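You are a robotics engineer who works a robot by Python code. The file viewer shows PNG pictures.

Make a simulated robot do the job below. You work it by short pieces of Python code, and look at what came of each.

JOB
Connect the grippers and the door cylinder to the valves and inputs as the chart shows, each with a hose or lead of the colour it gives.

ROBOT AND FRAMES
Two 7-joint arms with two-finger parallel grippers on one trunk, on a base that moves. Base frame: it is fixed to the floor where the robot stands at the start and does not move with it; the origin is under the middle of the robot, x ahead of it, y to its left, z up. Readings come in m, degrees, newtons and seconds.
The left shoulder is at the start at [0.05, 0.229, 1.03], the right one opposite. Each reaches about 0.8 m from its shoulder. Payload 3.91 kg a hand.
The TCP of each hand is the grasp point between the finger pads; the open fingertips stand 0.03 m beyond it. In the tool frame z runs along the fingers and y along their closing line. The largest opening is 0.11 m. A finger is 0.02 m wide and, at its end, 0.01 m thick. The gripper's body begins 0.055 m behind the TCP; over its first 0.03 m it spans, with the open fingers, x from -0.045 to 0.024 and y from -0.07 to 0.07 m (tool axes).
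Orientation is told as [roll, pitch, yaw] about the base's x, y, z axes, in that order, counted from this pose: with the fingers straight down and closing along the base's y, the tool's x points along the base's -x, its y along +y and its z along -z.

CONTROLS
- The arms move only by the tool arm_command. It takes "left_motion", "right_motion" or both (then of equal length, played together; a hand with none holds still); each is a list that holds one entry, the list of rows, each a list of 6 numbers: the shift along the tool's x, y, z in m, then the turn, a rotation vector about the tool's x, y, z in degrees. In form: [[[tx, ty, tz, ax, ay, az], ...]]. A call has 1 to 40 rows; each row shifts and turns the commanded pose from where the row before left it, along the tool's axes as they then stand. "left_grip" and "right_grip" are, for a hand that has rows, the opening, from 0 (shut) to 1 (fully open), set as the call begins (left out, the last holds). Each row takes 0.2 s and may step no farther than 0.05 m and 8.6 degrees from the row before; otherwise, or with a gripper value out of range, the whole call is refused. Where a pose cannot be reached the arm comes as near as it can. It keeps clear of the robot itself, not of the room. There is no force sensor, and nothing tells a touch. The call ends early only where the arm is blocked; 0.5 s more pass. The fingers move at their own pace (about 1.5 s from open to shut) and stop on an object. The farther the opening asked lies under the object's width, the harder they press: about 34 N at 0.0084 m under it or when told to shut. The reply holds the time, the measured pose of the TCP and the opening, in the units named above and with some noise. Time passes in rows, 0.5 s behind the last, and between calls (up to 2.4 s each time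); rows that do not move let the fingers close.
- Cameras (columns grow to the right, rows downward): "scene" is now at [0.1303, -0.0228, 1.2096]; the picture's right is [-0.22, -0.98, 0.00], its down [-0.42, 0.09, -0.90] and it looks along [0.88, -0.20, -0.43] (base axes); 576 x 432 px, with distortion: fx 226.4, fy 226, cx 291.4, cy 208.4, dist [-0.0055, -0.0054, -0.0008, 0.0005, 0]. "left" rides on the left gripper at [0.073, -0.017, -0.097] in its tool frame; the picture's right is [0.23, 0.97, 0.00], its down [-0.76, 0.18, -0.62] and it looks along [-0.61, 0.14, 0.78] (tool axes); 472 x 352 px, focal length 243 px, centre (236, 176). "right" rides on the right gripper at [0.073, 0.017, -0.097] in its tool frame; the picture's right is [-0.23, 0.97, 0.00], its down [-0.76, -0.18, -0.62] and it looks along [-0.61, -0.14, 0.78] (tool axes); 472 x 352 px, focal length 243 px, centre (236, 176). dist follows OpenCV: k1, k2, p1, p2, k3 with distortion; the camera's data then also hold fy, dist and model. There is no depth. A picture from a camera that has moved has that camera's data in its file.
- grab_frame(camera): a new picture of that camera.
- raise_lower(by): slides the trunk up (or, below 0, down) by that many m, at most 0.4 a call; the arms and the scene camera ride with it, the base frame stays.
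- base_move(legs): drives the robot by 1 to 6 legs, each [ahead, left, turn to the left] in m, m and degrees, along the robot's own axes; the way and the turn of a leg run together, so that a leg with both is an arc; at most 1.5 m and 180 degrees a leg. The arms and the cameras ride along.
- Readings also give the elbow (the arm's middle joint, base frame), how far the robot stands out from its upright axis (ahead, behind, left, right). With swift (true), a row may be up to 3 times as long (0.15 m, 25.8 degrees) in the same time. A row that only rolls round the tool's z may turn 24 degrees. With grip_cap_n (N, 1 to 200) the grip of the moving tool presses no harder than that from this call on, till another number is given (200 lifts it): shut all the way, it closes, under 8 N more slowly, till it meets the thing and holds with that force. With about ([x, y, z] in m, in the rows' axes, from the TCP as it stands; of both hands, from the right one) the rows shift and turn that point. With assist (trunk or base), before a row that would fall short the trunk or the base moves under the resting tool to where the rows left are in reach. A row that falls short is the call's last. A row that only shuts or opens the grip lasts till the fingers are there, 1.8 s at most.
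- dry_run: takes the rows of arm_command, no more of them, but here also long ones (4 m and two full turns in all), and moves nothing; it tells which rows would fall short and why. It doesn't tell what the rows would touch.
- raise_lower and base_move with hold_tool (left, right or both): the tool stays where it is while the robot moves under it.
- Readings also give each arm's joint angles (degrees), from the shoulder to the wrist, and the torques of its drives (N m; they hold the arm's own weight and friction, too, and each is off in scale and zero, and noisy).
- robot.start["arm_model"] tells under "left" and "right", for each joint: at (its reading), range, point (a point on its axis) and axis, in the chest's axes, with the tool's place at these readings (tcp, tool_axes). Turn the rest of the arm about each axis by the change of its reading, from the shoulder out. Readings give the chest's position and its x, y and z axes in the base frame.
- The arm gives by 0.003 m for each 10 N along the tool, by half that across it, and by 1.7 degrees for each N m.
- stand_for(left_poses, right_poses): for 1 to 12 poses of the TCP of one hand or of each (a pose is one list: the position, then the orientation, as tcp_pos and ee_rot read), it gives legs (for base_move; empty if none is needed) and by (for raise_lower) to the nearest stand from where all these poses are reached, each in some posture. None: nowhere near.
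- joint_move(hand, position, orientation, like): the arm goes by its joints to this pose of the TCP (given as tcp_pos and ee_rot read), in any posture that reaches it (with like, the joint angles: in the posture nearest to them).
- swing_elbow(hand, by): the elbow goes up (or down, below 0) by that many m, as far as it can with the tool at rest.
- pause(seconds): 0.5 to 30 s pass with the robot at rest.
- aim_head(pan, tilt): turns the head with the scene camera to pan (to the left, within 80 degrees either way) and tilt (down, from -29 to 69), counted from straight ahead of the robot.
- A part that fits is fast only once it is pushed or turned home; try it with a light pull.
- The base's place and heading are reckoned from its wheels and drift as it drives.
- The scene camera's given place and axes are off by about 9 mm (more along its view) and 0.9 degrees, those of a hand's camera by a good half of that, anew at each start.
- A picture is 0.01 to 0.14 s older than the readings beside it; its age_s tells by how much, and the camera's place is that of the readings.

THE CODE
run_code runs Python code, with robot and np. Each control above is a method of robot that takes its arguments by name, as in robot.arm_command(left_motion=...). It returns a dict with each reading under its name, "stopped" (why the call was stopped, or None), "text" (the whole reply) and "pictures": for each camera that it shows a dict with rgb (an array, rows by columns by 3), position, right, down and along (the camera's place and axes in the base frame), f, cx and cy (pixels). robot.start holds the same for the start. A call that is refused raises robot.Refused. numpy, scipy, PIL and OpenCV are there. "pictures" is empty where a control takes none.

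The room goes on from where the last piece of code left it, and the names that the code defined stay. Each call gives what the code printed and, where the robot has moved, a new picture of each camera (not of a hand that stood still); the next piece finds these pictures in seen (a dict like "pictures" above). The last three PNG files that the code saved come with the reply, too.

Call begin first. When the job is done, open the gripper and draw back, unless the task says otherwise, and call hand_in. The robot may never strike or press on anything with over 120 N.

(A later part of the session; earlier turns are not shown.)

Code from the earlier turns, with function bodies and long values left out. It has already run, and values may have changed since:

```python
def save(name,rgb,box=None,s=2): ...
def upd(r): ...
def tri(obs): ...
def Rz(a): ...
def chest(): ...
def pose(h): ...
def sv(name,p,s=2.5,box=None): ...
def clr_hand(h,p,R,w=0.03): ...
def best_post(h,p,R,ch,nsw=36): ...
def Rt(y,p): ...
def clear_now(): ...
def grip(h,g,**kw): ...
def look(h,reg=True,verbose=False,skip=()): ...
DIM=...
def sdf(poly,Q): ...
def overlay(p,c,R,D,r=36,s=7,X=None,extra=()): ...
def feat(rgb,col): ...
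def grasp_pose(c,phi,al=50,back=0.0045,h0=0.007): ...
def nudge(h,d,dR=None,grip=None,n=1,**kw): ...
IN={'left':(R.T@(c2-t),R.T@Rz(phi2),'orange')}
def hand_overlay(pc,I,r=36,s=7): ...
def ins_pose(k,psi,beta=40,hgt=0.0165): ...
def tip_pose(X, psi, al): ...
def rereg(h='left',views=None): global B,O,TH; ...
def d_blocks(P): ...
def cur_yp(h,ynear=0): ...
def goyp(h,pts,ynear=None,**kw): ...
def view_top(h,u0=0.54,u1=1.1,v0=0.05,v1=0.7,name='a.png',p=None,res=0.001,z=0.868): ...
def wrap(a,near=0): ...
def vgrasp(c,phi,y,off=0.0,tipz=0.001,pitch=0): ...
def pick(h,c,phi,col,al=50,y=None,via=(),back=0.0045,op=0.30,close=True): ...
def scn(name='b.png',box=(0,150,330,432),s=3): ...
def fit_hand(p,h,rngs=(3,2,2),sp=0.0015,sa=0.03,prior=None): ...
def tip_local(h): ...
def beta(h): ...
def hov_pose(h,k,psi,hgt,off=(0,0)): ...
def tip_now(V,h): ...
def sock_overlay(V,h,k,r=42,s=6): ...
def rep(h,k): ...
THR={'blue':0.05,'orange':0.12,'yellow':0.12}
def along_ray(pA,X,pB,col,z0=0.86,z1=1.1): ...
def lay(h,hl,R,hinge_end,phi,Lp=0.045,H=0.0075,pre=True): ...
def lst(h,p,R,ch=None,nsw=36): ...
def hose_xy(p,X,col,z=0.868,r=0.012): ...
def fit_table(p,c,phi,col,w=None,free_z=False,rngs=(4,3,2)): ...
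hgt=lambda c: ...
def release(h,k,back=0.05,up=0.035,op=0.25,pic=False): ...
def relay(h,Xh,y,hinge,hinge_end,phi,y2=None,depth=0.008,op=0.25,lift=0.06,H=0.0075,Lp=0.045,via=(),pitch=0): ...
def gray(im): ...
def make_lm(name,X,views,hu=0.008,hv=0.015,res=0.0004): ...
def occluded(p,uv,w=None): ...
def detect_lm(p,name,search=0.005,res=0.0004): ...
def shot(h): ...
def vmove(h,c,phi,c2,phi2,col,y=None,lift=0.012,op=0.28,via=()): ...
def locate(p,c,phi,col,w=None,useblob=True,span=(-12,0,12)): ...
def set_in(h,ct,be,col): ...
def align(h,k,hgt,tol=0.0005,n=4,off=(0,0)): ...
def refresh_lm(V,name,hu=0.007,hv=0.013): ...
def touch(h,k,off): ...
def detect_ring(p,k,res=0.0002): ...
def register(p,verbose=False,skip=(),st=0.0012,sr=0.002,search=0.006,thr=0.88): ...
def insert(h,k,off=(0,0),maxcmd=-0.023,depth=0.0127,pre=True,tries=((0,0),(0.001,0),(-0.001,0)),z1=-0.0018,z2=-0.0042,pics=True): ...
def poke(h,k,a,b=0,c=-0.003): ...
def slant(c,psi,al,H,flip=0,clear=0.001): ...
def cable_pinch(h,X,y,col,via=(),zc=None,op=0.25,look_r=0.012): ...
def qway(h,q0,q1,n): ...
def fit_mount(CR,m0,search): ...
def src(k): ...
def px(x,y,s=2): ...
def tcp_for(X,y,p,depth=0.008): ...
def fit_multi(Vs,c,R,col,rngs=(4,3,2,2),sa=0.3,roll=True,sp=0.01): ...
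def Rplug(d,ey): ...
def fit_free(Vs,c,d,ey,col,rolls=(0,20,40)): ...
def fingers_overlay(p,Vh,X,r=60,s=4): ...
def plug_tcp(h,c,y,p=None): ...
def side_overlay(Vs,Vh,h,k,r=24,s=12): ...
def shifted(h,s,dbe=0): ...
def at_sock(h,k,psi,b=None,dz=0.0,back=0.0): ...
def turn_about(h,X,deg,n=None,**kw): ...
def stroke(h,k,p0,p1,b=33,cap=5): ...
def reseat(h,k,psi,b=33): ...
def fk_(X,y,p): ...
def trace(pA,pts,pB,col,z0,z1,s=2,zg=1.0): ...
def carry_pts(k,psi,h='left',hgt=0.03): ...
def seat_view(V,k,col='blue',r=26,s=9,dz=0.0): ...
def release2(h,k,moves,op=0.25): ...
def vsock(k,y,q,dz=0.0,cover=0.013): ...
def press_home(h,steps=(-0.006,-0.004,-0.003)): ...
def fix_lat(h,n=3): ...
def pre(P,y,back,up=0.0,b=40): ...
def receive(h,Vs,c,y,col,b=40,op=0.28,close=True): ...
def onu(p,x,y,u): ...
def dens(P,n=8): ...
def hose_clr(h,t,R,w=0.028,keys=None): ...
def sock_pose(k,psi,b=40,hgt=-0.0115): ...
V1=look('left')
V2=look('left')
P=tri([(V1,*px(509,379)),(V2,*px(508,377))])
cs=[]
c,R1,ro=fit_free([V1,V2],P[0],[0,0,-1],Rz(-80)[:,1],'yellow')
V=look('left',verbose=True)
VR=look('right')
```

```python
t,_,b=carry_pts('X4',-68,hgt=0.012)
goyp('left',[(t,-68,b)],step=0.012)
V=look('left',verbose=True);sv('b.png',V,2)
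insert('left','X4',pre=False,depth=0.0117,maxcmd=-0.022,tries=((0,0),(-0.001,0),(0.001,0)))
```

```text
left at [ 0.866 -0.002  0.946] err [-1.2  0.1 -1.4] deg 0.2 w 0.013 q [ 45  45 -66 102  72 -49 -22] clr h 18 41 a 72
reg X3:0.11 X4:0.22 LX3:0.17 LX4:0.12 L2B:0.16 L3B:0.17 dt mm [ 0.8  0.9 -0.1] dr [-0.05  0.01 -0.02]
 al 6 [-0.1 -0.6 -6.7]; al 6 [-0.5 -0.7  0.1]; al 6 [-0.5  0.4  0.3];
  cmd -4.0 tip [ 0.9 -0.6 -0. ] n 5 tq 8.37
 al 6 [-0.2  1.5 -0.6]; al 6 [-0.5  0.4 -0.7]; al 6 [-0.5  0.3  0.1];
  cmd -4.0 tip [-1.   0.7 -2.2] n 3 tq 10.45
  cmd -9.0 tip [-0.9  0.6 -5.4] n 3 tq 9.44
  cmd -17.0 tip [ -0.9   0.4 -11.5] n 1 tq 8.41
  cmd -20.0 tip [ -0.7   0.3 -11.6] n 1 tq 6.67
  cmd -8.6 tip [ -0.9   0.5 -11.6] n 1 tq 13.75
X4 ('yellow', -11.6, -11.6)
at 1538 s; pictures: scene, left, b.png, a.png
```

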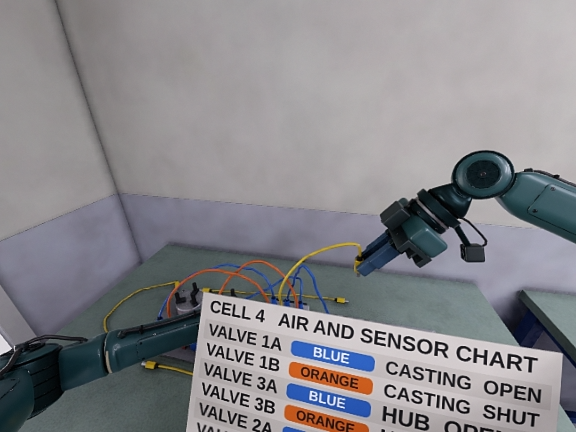

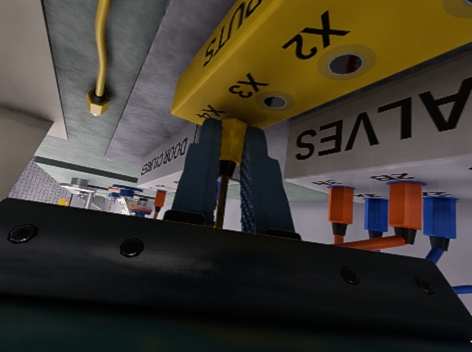

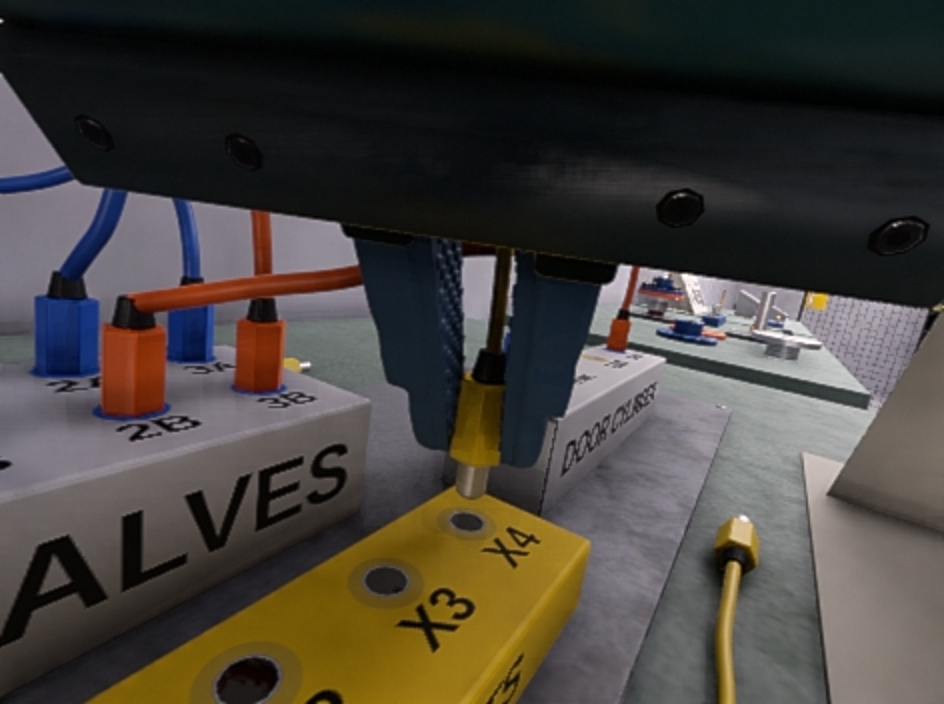

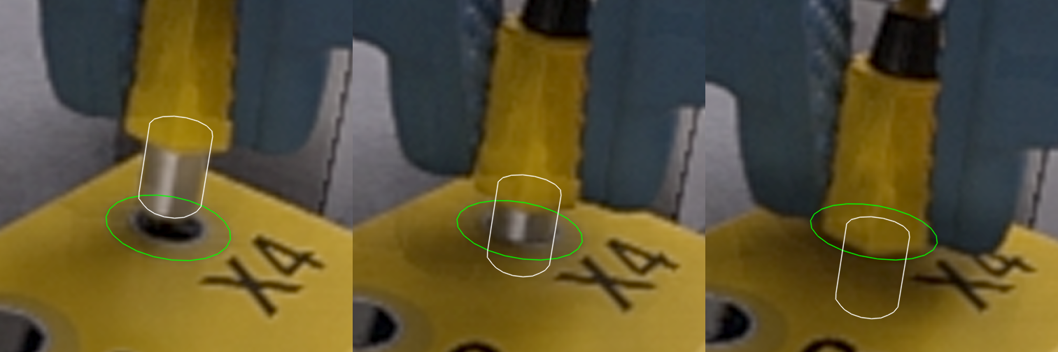

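```python
V=release2('left','X4',[(0.03,0,0.008,0,0),(0.06,0,0.03,0,2)],op=0.27)
save('a.png',np.hstack([seat_view(V,'X4','yellow',r=34,s=6),seat_view(V,'2B','orange',r=34,s=6)]),None,1)
goyp('left',[([0.83,0.11,1.02],-55,-35),([0.81,0.20,1.12],-55,-25)],step=0.02)
grip('left',1.0);V=look('left');sv('b.png',V,2)
```

```text
left: hand-chart 25 hand-blocks 52 arm 84 self 172 el [0.59 0.37 1.14] | right: hand-chart 72 hand-blocks 301 arm 101 self 141 el [ 0.7  -0.51  1.29] | 
left at [0.81  0.201 1.121] err [0.  1.1 0.8] deg 0.3 w 0.0297 q [ 57  80 -50 119  96 -75 -18] clr h 36 74 a 72
at 1544 s; pictures: scene, left, a.png, b.png
```

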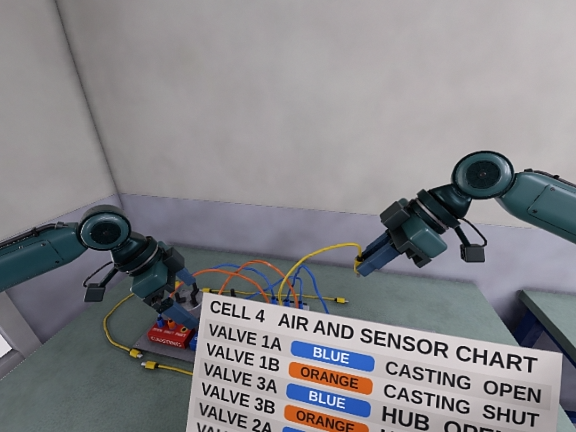

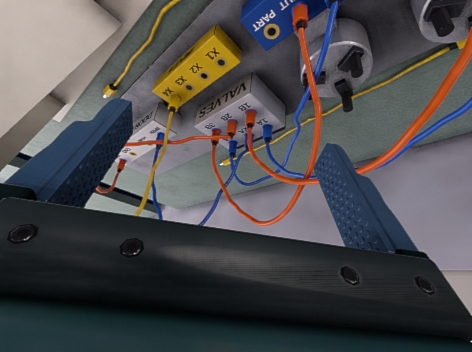

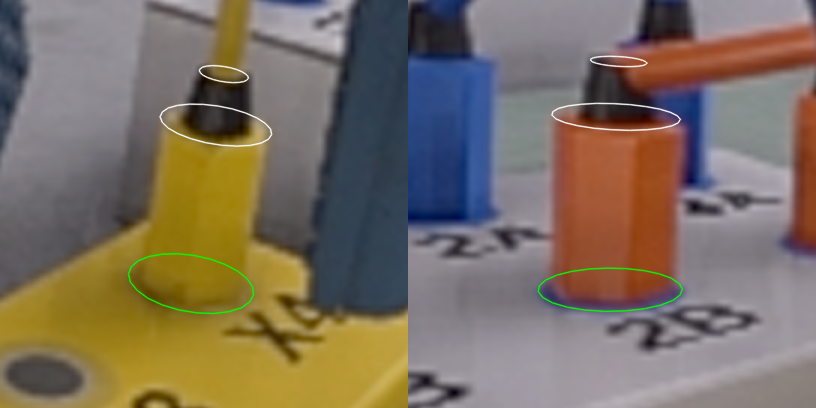

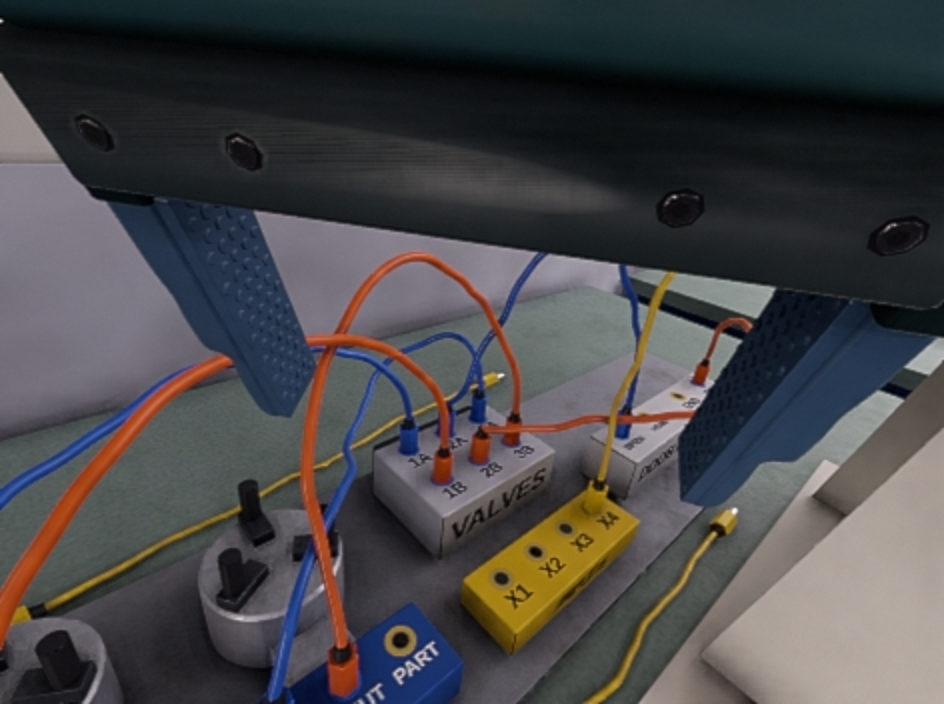

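```python
b=-beta('right');t,_,_=carry_pts('D_HOME',122,'right',0.025);print(t)
W=[([0.90,-0.20,1.17],105,b),([0.955,-0.205,1.10],118,b),([0.95,-0.19,1.02],122,b),(t,122,b)]
goyp('right',W,test=True)
goyp('right',W[:3],step=0.012)
V=look('right',verbose=True);sv('a.png',V,2);VL=look('left');sv('b.png',VL,2);clear_now()
for i in range(2): I,pc=fit_hand(look('right',False),'right')
save('c.png',overlay(pc,I[0],I[1],DIM['lead'],42,6),None,1)
```

```text
[ 0.9152 -0.1667  0.9809]
check: rows 11 hand-chart 71 hand-blocks 56 arm 20 self 92 ikerr 0.1 qend [ 70.  22. -81.  58. 115. -81. -93.]
every row is in reach
right at [ 0.949 -0.188  1.018] err [-0.7  1.6 -2.3] deg 0.5 w 0.0146 q [ 75  19 -79  47 115 -89 -97] clr h 71 97 a 20
reg D_HOME:0.08 L3A:0.10 LD_HOME:0.35 dt mm [1.7 0.  0.4] dr [-0.01 -0.01 -0.  ]
left: hand-chart 65 hand-blocks 168 arm 152 self 206 el [0.52 0.43 1.24] | right: hand-chart 133 hand-blocks 95 arm 17 self 91 el [ 0.74 -0.41  1.2 ] | 
in hand: tip shift mm [-0.2 -0.   2.4] tilt -0.1 n 38 med 0.34
in hand: tip shift mm [-0.2 -0.   2.5] tilt -0.1 n 38 med 0.29
at 1549 s; pictures: scene, right, a.png, b.png, c.png
```

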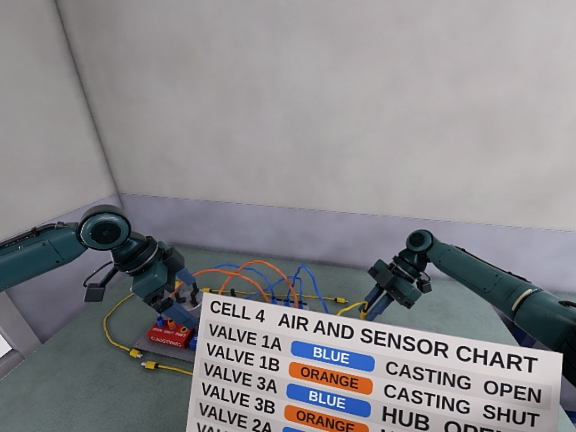

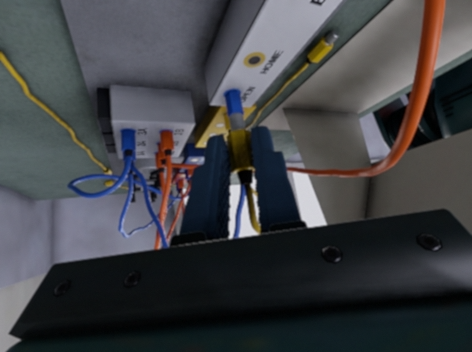

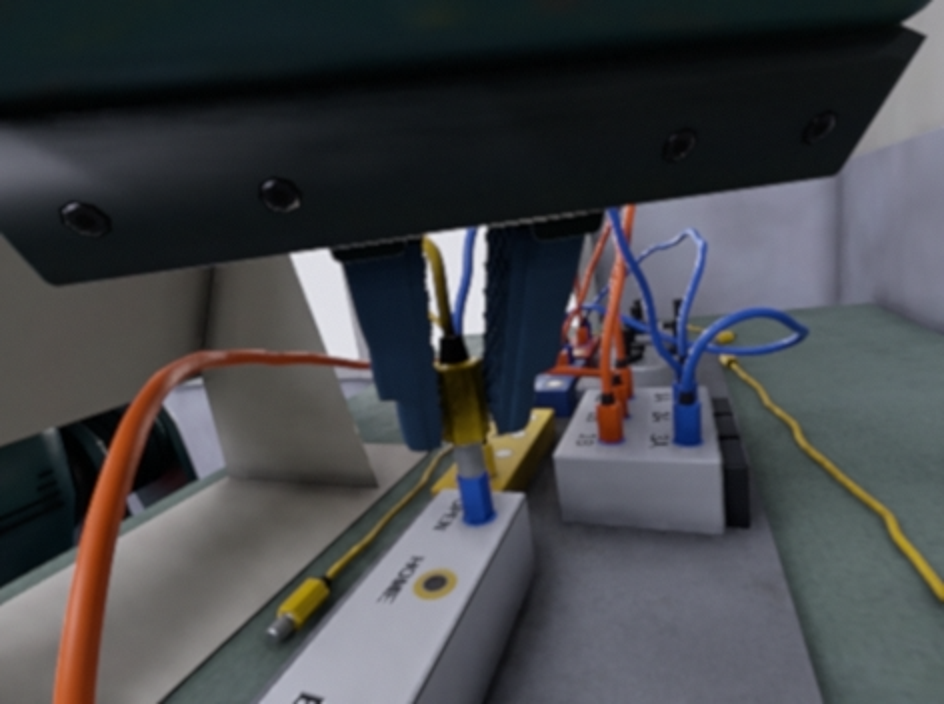

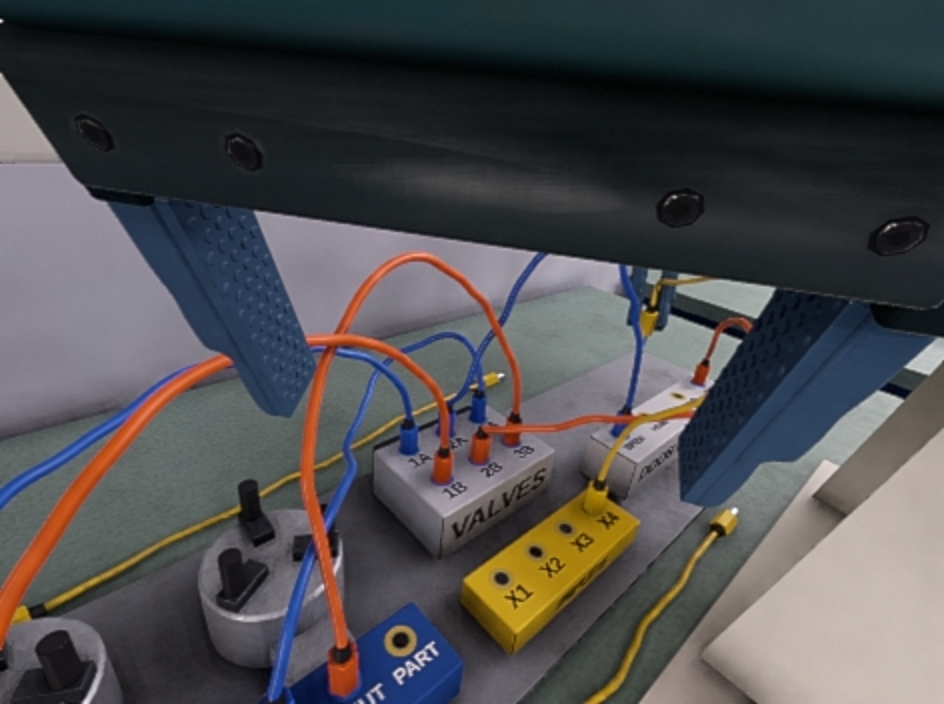

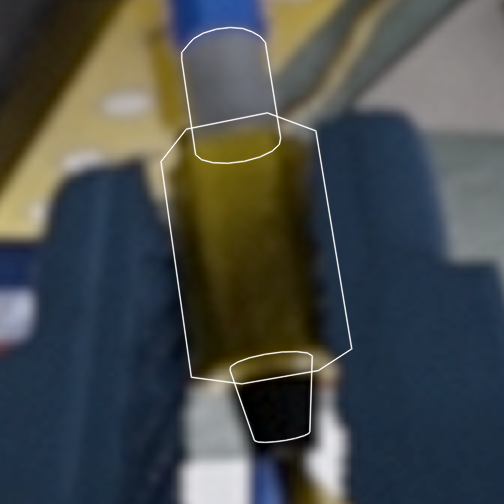

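```python
r=upd(robot.swing_elbow(hand='right',by=0.06));print(r['stopped']);clear_now()
t,_,b=carry_pts('D_HOME',121,'right',0.014)
goyp('right',[(t+[0.01,-0.005,0.012],121,b),(t,121,b)],step=0.01)
V=look('right',verbose=True);sv('a.png',V,2);clear_now()
for i in range(2): I,pc=fit_hand(look('right',False),'right')
save('c.png',overlay(pc,I[0],I[1],DIM['lead'],42,6),None,1)
```

```text
None
left: hand-chart 65 hand-blocks 168 arm 152 self 206 el [0.52 0.43 1.25] | right: hand-chart 133 hand-blocks 96 arm 27 self 91 el [ 0.75 -0.41  1.26] | 
right at [ 0.915 -0.167  0.971] err [ 0.3 -0.2  1.4] deg 0.4 w 0.0146 q [  83   21 -110   58  140  -69 -101] clr h 102 45 a 28
reg D_HOME:0.01 L3B:0.07 dt mm [ 1.8 -0.5 -0.5] dr [-0.01  0.02  0.  ]
left: hand-chart 65 hand-blocks 168 arm 152 self 209 el [0.51 0.43 1.24] | right: hand-chart 102 hand-blocks 47 arm 33 self 100 el [ 0.75 -0.43  1.23] | 
in hand: tip shift mm [-0.2 -0.1  2.2] tilt 4.0 n 41 med 0.25
in hand: tip shift mm [-0.4 -0.1  2.6] tilt 0.7 n 37 med 0.19
at 1553 s; pictures: scene, right, a.png, c.png
```

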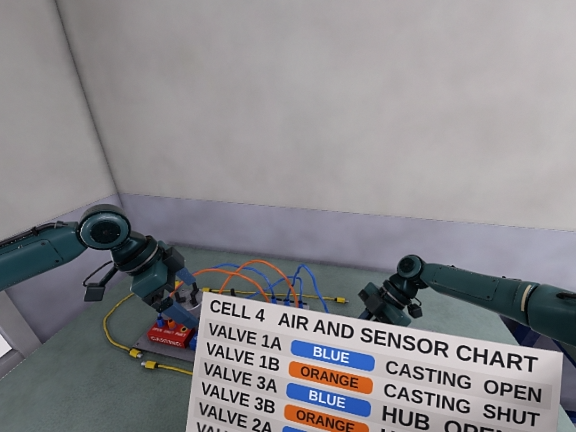

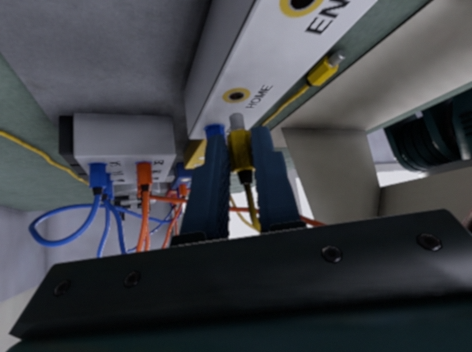

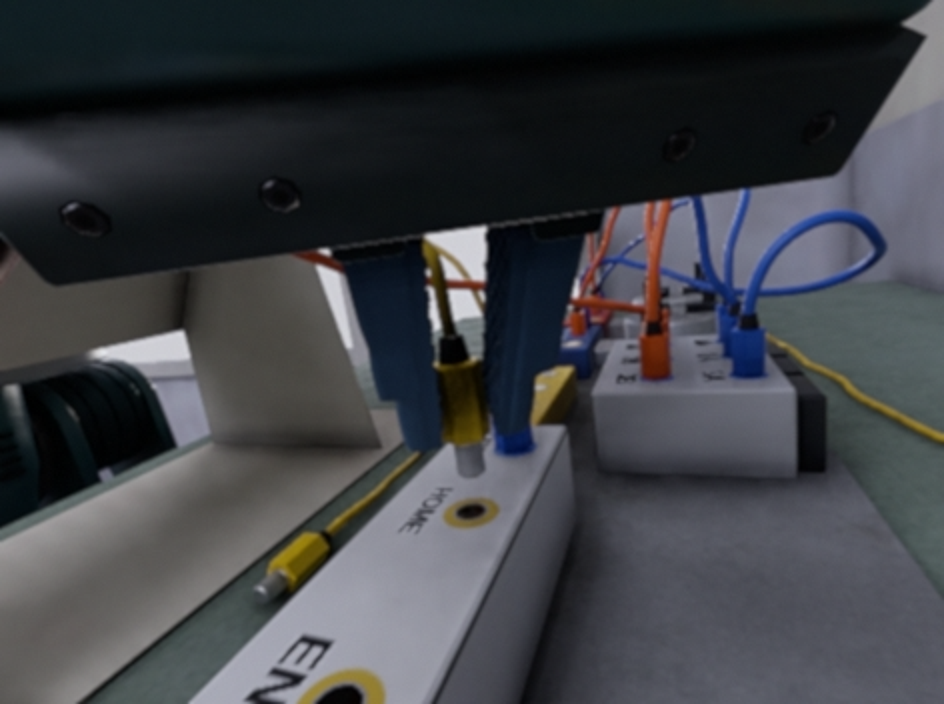

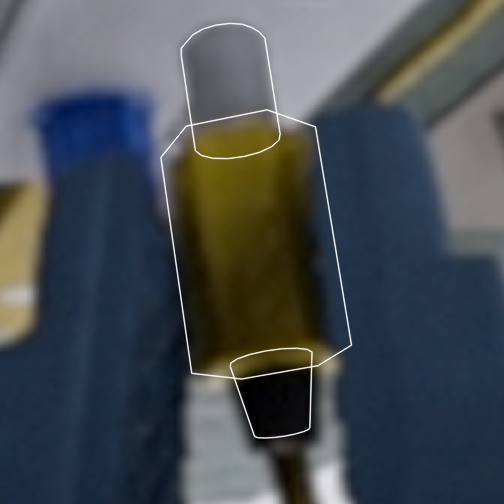

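```python
insert('right','D_HOME',pre=False,depth=0.0117,maxcmd=-0.022,tries=((0,0),(-0.001,0),(0.001,0)))
```

```text
al 2 [ -2.5   0.5 -10.9]; al 2 [-1.1 -0.1 -1. ]; al 2 [-1.2  0.1 -1.3]; al 2 [ 0.  -0.3  0.3];
  cmd -4.0 tip [ 0.7 -1.  -2.2] n 2 tq 14.32
  cmd -9.0 tip [ 0.6 -0.8 -5.5] n 2 tq 12.68
  cmd -17.0 tip [  1.2  -1.3 -10.5] n 1 tq 10.91
  cmd -20.0 tip [  1.7  -1.7 -10.3] n 1 tq 8.67
  cmd -23.0 tip [  1.2  -1.2 -10.7] n 1 tq 6.3
  cmd -7.7 tip [  1.5  -1.6 -10.2] n 1 tq 18.02
D_HOME ('yellow', -10.7, -10.2)
at 1559 s; pictures: scene, right, a.png
```

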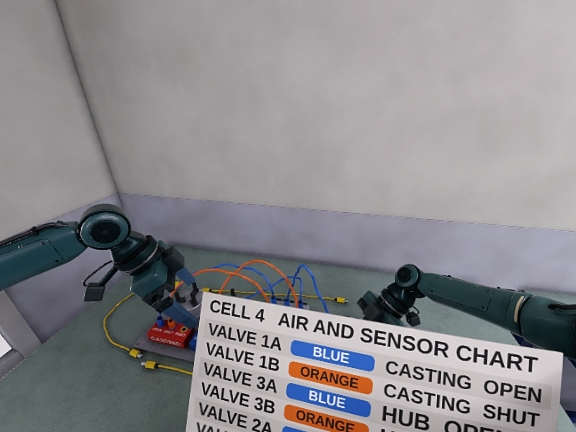

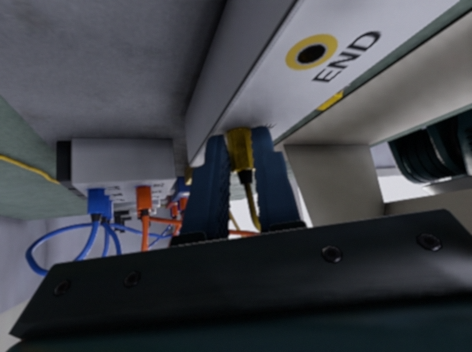

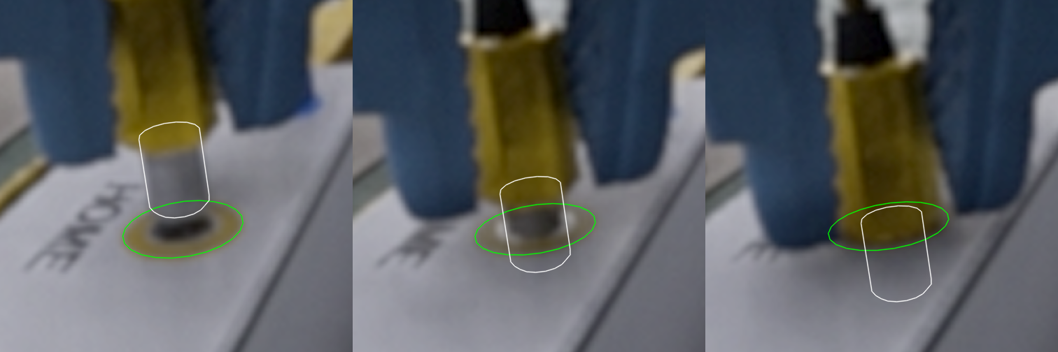

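```python
V=release2('right','D_HOME',[(0.03,0,0.008,0,0),(0.07,-0.01,0.035,-4,3)],op=0.27)
save('a.png',np.hstack([seat_view(V,'D_HOME','yellow',r=34,s=6),seat_view(V,'D_OPEN','blue',r=34,s=6)]),None,1);sv('b.png',V,2)
goyp('right',[([0.98,-0.29,1.10],110,-28)],step=0.02);grip('right',1.0)
V2=look('right',verbose=True);sv('c.png',V2,2)
```

```text
left: hand-chart 65 hand-blocks 167 arm 151 self 208 el [0.52 0.43 1.25] | right: hand-chart 135 hand-blocks 58 arm 35 self 100 el [ 0.74 -0.43  1.23] | 
right at [ 0.98  -0.291  1.1  ] err [ 0.3 -0.8  0.3] deg 0.2 w 0.0298 q [ 100   30 -114   55  137  -80  -93] clr h 140 89 a 53
reg D_END:0.09 LH_PART:0.15 L3B:0.27 LD_END:0.23 dt mm [ 1.6 -0.6  0.9] dr [-0.01  0.01  0.02]
at 1565 s; pictures: scene, right, a.png, b.png, c.png
```

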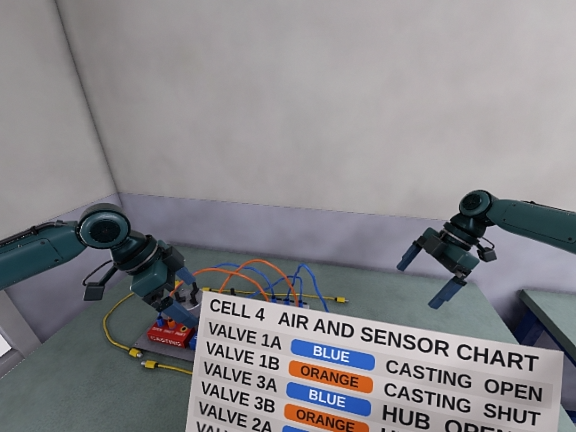

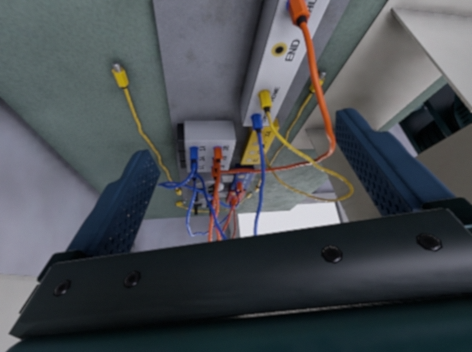

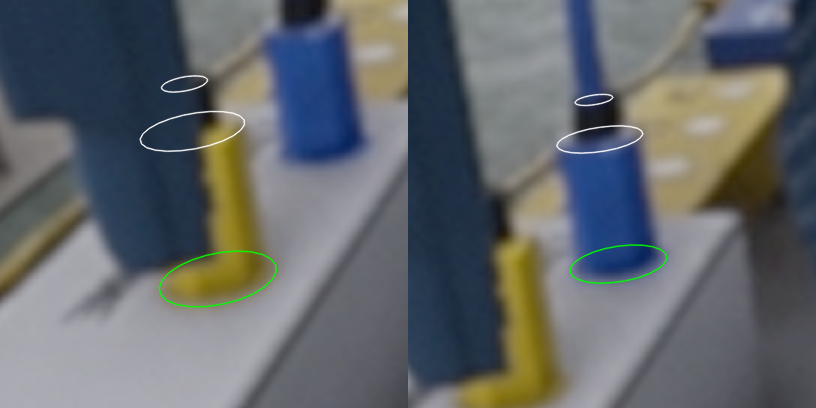

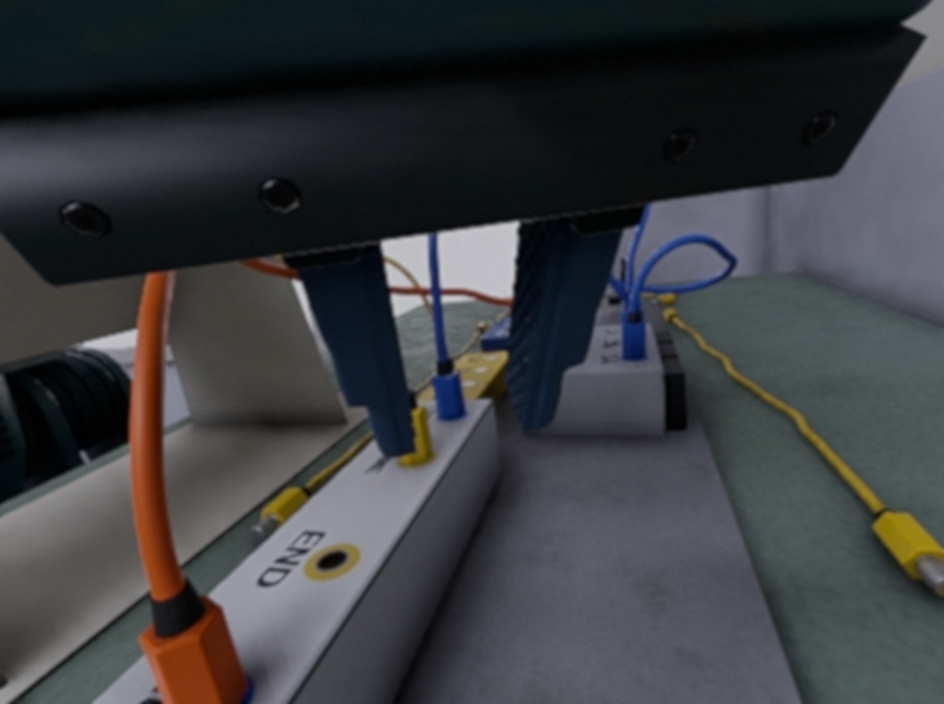

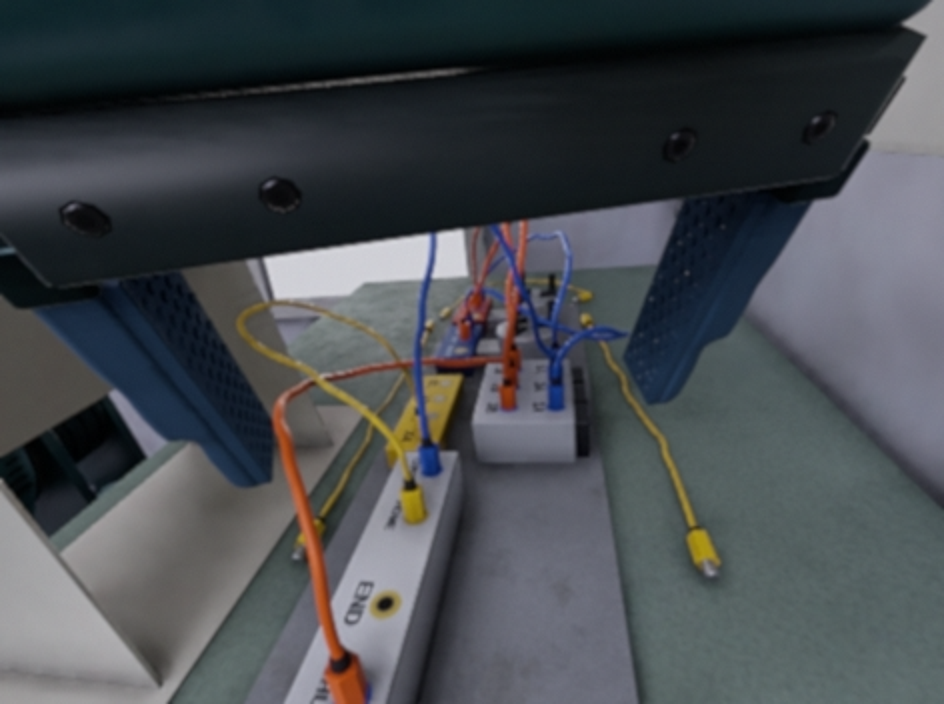

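```python
goyp('right',[([0.92,-0.38,1.20],80,-22)])
goyp('left',[([0.76,0.32,1.12],-20,0)],grip=1.0)
V=view_top('left',0.56,1.08,0.03,0.68);sv('b.png',V,2)
c,phi,ql=locate(V,[0.789,0.338,0.8671],90,'yellow');print(c,phi,ql)
for cc,ph in (([0.765,0.15,0.8671],-76),([0.74,0.17,0.8671],-85),([0.70,0.18,0.8671],-95)):
    gp,gR=grasp_pose(np.array(cc),ph);b=best_post('left',gp,gR,chest());print('pick',cc,ph,None if b is None else (np.round(b[1:4],3),np.round(b[4])),np.round(clr_hand('left',gp,gR),3))
for X in ([0.64,0.60,0.89],[0.62,0.58,0.89],[0.70,0.60,0.89]):
    b=best_post('left',np.array(X),Rt(-75,0),chest());print(X,None if b is None else (np.round(b[1:4],3),np.round(b[4])),np.round(clr_hand('left',np.array(X),Rt(-75,0)),3))
```

```text
right at [ 0.917 -0.38   1.201] err [-3.3 -0.5  0.9] deg 0.3 w 0.11 q [ 122   53 -119   84  127  -77  -56] clr h 117 194 a 119
left at [0.76  0.321 1.121] err [0.  1.1 0.8] deg 0.4 w 0.11 q [ 59  86 -51 114  92 -98   7] clr h 76 175 a 158
[0.7906 0.3397 0.8671] 94.95203888240464 (52, 0.23)
pick [0.765, 0.15, 0.8671] -76 (array([ 0.108,  0.157, 44.116]), array([-10.,  46.,  -4., 100.,  93., -68., 101.])) [0.132 0.017]
pick [0.74, 0.17, 0.8671] -85 (array([ 0.108,  0.188, 47.123]), array([ -6.,  62., -20.,  97., 111., -61.,  88.])) [0.146 0.017]
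pick [0.7, 0.18, 0.8671] -95 (array([ 0.108,  0.198, 46.575]), array([  -3.,   69.,  -30.,   97.,  -61.,   63., -104.])) [0.138 0.017]
[0.64, 0.6, 0.89] (array([ 0.088,  0.202, 38.116]), array([ -28.,   69.,   19.,   61.,   79.,  -72., -110.])) [0.447 0.02 ]
[0.62, 0.58, 0.89] (array([ 0.108,  0.213, 51.636]), array([ 17.,  95., -69.,  71., -61.,  45.,  69.])) [0.427 0.02 ]
[0.7, 0.6, 0.89] (array([ 0.088,  0.207, 48.606]), array([  19.,   78.,  -44.,   51.,   97.,  -65., -110.])) [0.45 0.02]
at 1568 s; pictures: scene, right, left, a.png, b.png
```

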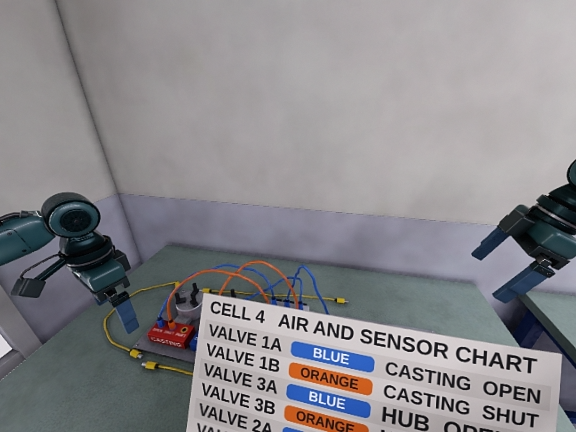

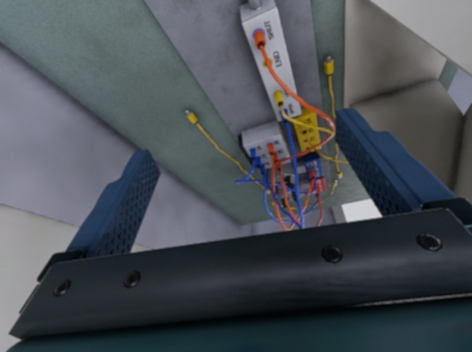

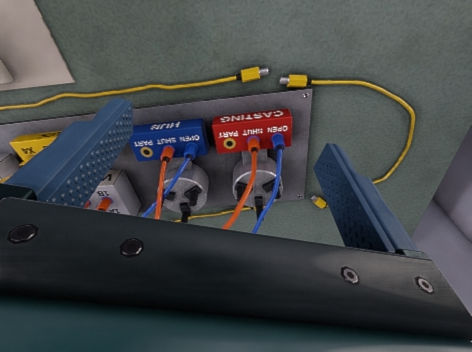

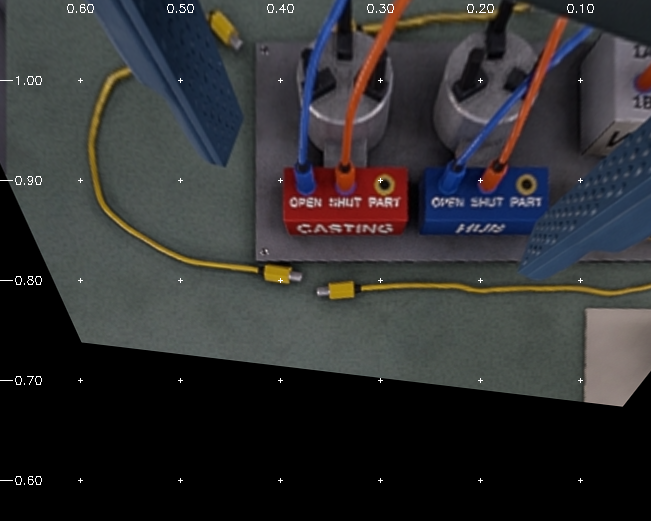

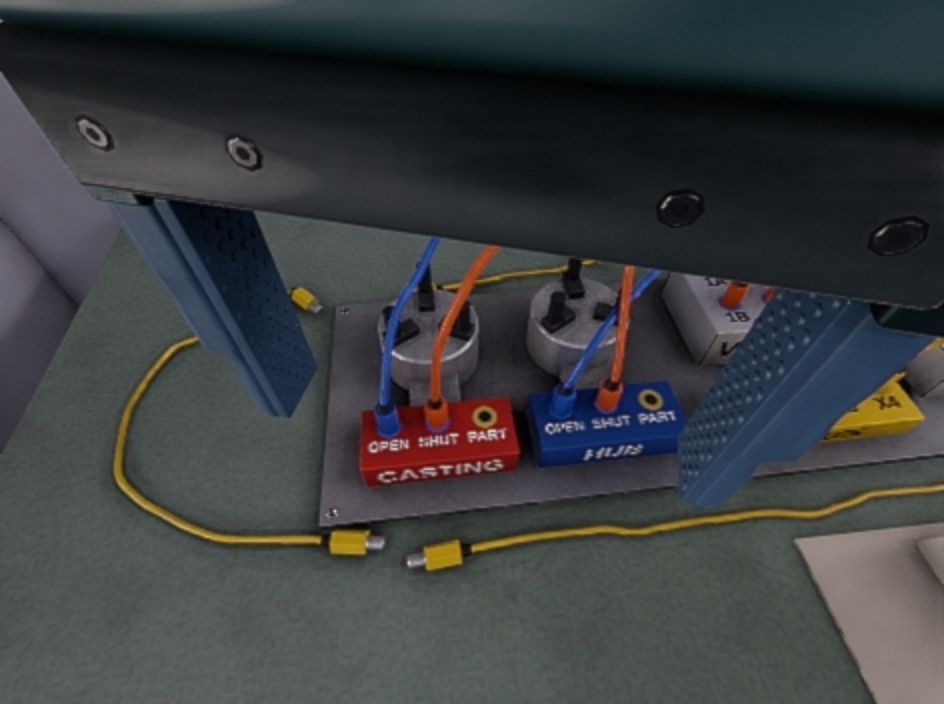

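```python
vmove('left',c,phi,[0.675,0.615,0.8671],105,'yellow',y=-85,lift=0.015,via=[([0.755,0.42,0.91],-80,0),([0.71,0.52,0.91],-76,0)])
goyp('left',[([0.68,0.45,1.05],-40,0),([0.70,0.26,1.08],10,5)],grip=0.6)
V=view_top('left',0.56,1.0,0.0,0.6);sv('b.png',V,2)
```

```text
[0.7913 0.3392 0.8671] 94.77625553445283 (104, 0.16)
w 0.0145
left at [0.7   0.262 1.08 ] err [-0.2  2.1 -0.2] deg 0.5 w 0.0659 q [ 37  90 -38 129  93 -93  50] clr h 96 49 a 100
at 1583 s; pictures: scene, left, a.png, b.png
```

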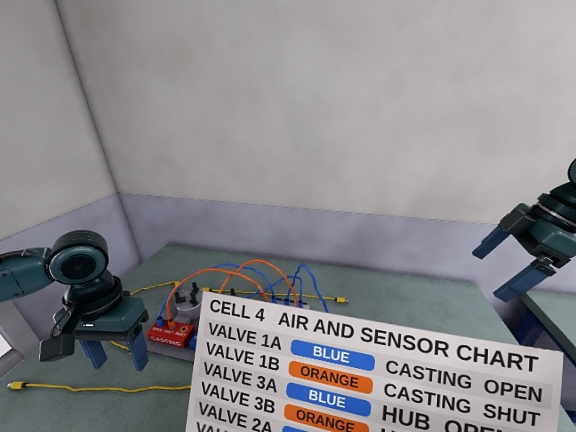

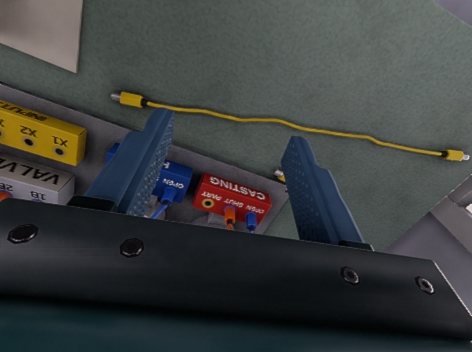

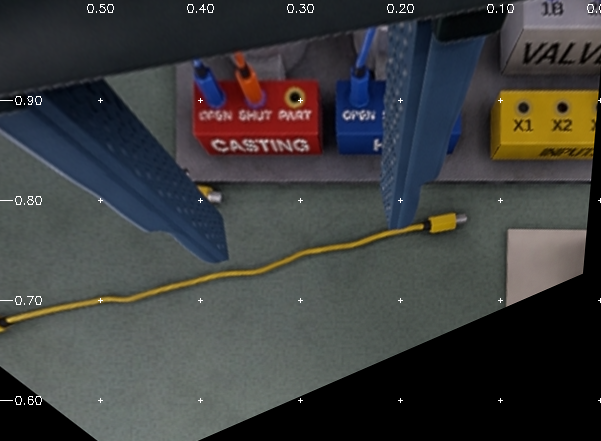

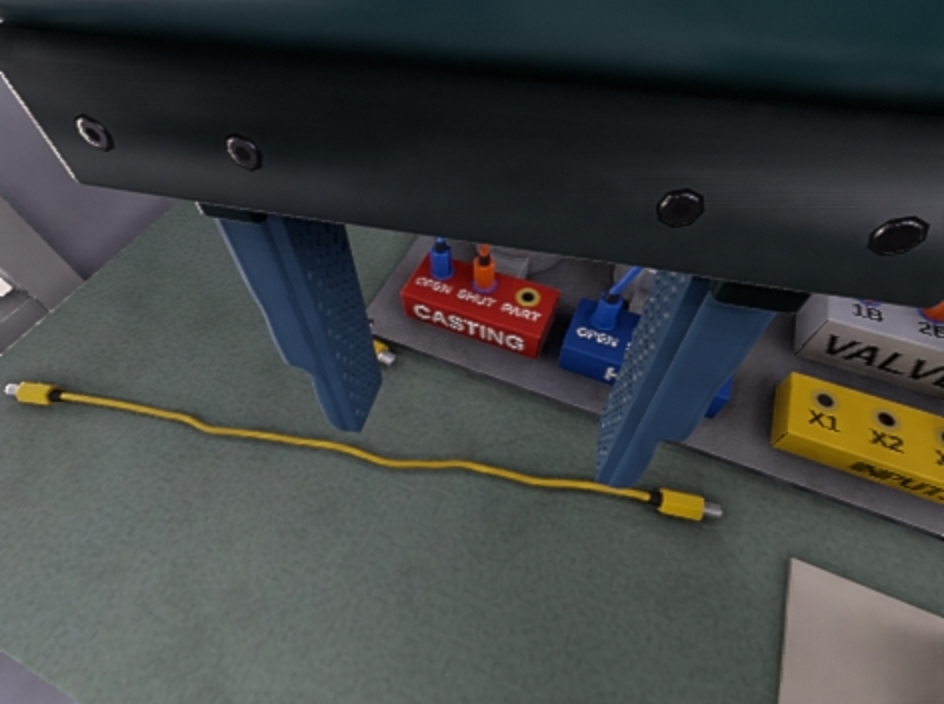

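```python
c,phi,ql=locate(V,[0.778,0.158,0.8671],-80,'yellow');print(c,phi,ql)
gp,gR=grasp_pose(c,phi);y=wrap(phi+180,90);print(np.round(clr_hand('left',gp,gR),3),hose_clr('left',gp,gR,0.05))
via=[([0.72,0.24,1.03],55,25)]
goyp('left',via+[(gp+[0,0,0.035],y,50),(gp,y,50)],test=True)
```

```text
[0.778  0.1581 0.8671] -79.72332869561059 (53, 0.22)
[0.151 0.009] {'F': (189, 'tip'), 'C': (223, 'tip'), 'D': (39, 'body'), 'E': (64, 'body'), 'B': (40, 'body'), 'A': (91, 'body')}
check: rows 18 hand-chart 90 hand-blocks 9 arm 103 self 194 ikerr 0.0 qend [ 14.  67. -45.  95. 120. -49.  90.]
every row is in reach
at 1583 s; pictures: scene
```

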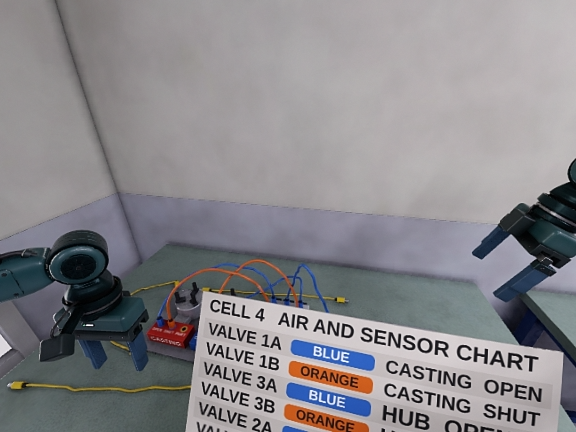

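```python
c,phi=pick('left',c,phi,'yellow',y=100,via=via)
print(beta('left'),IN['left'][0])
p,R=pose('left')
goyp('left',[(p+[-0.015,0.005,0.05],100,50),([0.74,0.22,1.01],70,15),([0.76,0.23,1.04],20,-22),([0.80,0.20,1.0],-5,-40)],step=0.02,ang=5)
fix_lat('left');V=look('left',verbose=True);sv('b.png',V,2);clear_now()
```

```text
view1 [0.7782 0.1583 0.8671] -79.8 (88, 0.11)
view2 [0.7786 0.1586 0.8671] -79.7 (115, 0.18)
view3 err mm [ 0.2 -0.2 -0.5] (118, 0.18)
width 0.0145
in hand: tip shift mm [ 0.7 -0.1 -0.9] tilt 2.5 n 38 med 0.15
39.78428426518607 [-0.0029  0.      0.0285]
left at [0.799 0.199 0.999] err [-0.9 -1.2 -1.1] deg 0.3 w 0.0145 q [ 27  81 -55 134  28 -54  64] clr h 37 28 a 71
in hand: tip shift mm [ 0.6 -0.5 -0.3] tilt 2.1 n 33 med 0.49
in hand: tip shift mm [ 0.6 -0.7 -0.3] tilt 2.2 n 32 med 0.80
in hand: tip shift mm [ 0.1 -0.3  0.3] tilt 2.0 n 38 med 0.70
lat [-0.48 -0.67 -0.35]
reg C_PART:0.17 H_PART:0.29 X1:0.19 X2:0.08 X3:0.14 LC_OPEN:0.13 LC_SHUT:0.15 LC_PART:0.08 LH_OPEN:0.20 LH_SHUT:0.35 LH_PART:0.27 LX1:0.24 LX2:0.38 L1B:0.22 L2B:0.25 L3B:0.13 dt mm [0.7 0.8 0.3] dr [0.   0.01 0.04]
left: hand-chart 63 hand-blocks 98 arm 76 self 157 el [0.49 0.43 1.22] | right: hand-chart 114 hand-blocks 286 arm 177 self 167 el [ 0.63 -0.56  1.38] |
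at 1597 s; pictures: scene, left, a.png, b.png
```

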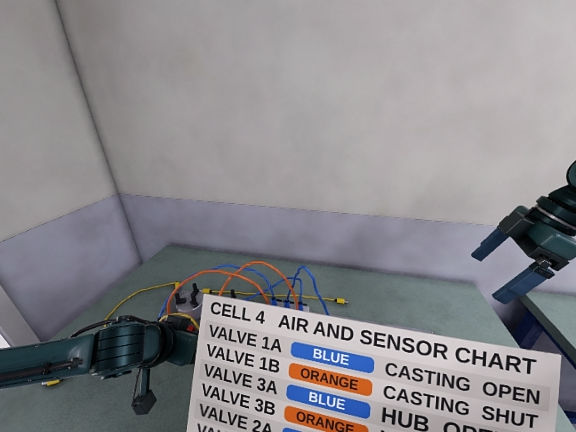

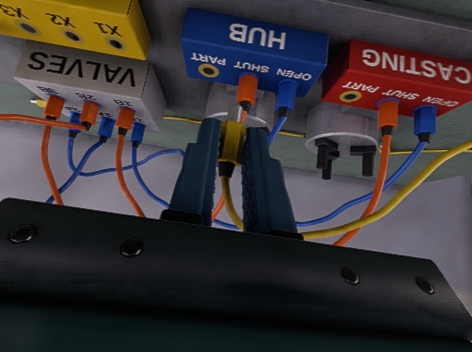

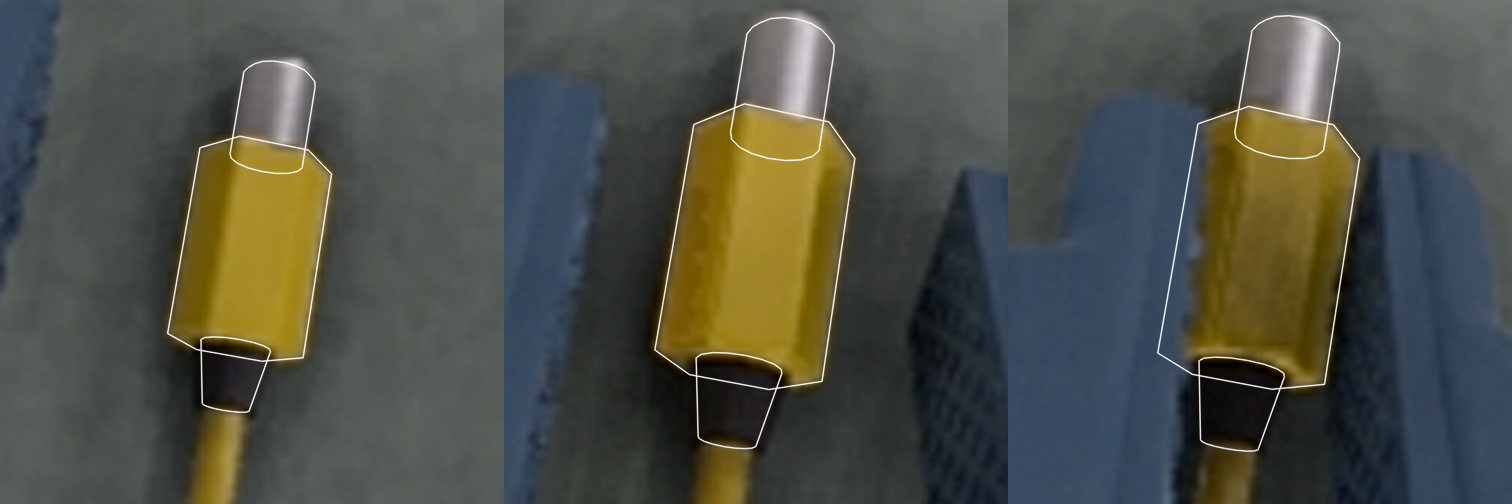

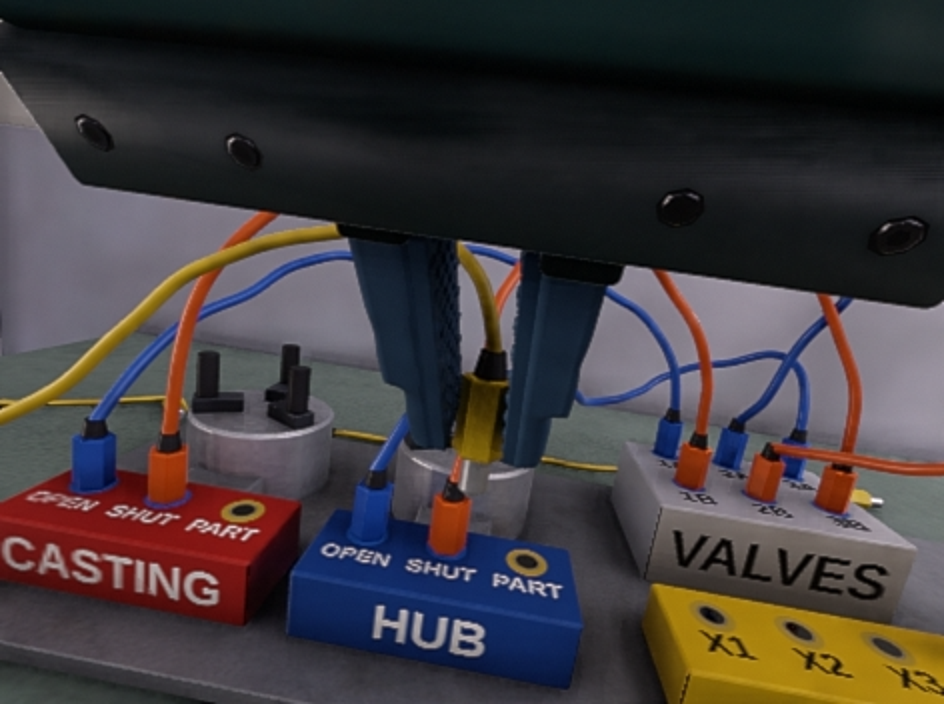

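```python
ct=IN['left'][0].copy();ct[1]=-0.0002;IN['left']=(ct,)+IN['left'][1:]
t,_,b=carry_pts('H_PART',-5,hgt=0.008)
goyp('left',[(t+[-0.015,0.003,0.015],-5,b),(t,-5,b)],step=0.012)
fix_lat('left');V=look('left',verbose=True);sv('b.png',V,2)
insert('left','H_PART',pre=False,depth=0.0117,maxcmd=-0.022,tries=((0,0),(-0.001,0),(0.001,0)))
```

```text
left at [0.861 0.17  0.951] err [ 2.8 -1.   1.5] deg 0.3 w 0.0145 q [ 33  64 -60 120  26 -57  59] clr h 55 41 a 58
in hand: tip shift mm [-0.1 -0.4  0.1] tilt 0.4 n 42 med 0.53
in hand: tip shift mm [-0.1 -0.3  0. ] tilt 0.4 n 42 med 0.50
in hand: tip shift mm [-0.1 -0.4  0. ] tilt 0.5 n 42 med 0.52
lat [-0.56 -0.55 -0.57]
reg C_PART:0.13 H_PART:0.84 X1:0.35 X2:0.14 LH_OPEN:0.33 LH_SHUT:0.37 LH_PART:0.43 LX1:0.36 L1B:0.29 L2B:0.18 dt mm [-0.4  1.   0.5] dr [-0.    0.04 -0.01]
 al 9 [-1.9  0.5 -7.4]; al 8 [-0.2 -0.5 -0.1];
  cmd -4.0 tip [-0.   0.3 -0.4] n 7 tq 5.67
 al 8 [-1.3 -1.7  0.7]; al 8 [-0.3 -0.1 -0.2];
  cmd -4.0 tip [-0.3 -0.1 -2.4] n 7 tq 6.82
  cmd -9.0 tip [-0.3 -0.1 -5.6] n 6 tq 5.66
  cmd -17.0 tip [ -0.4  -0.1 -11.5] n 6 tq 4.63
  cmd -20.0 tip [ -0.4  -0.1 -11.5] n 6 tq 2.72
  cmd -8.5 tip [ -0.5  -0.1 -11.4] n 6 tq 10.03
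H_PART ('yellow', -11.5, -11.4)
at 1606 s; pictures: scene, left, b.png, a.png
```

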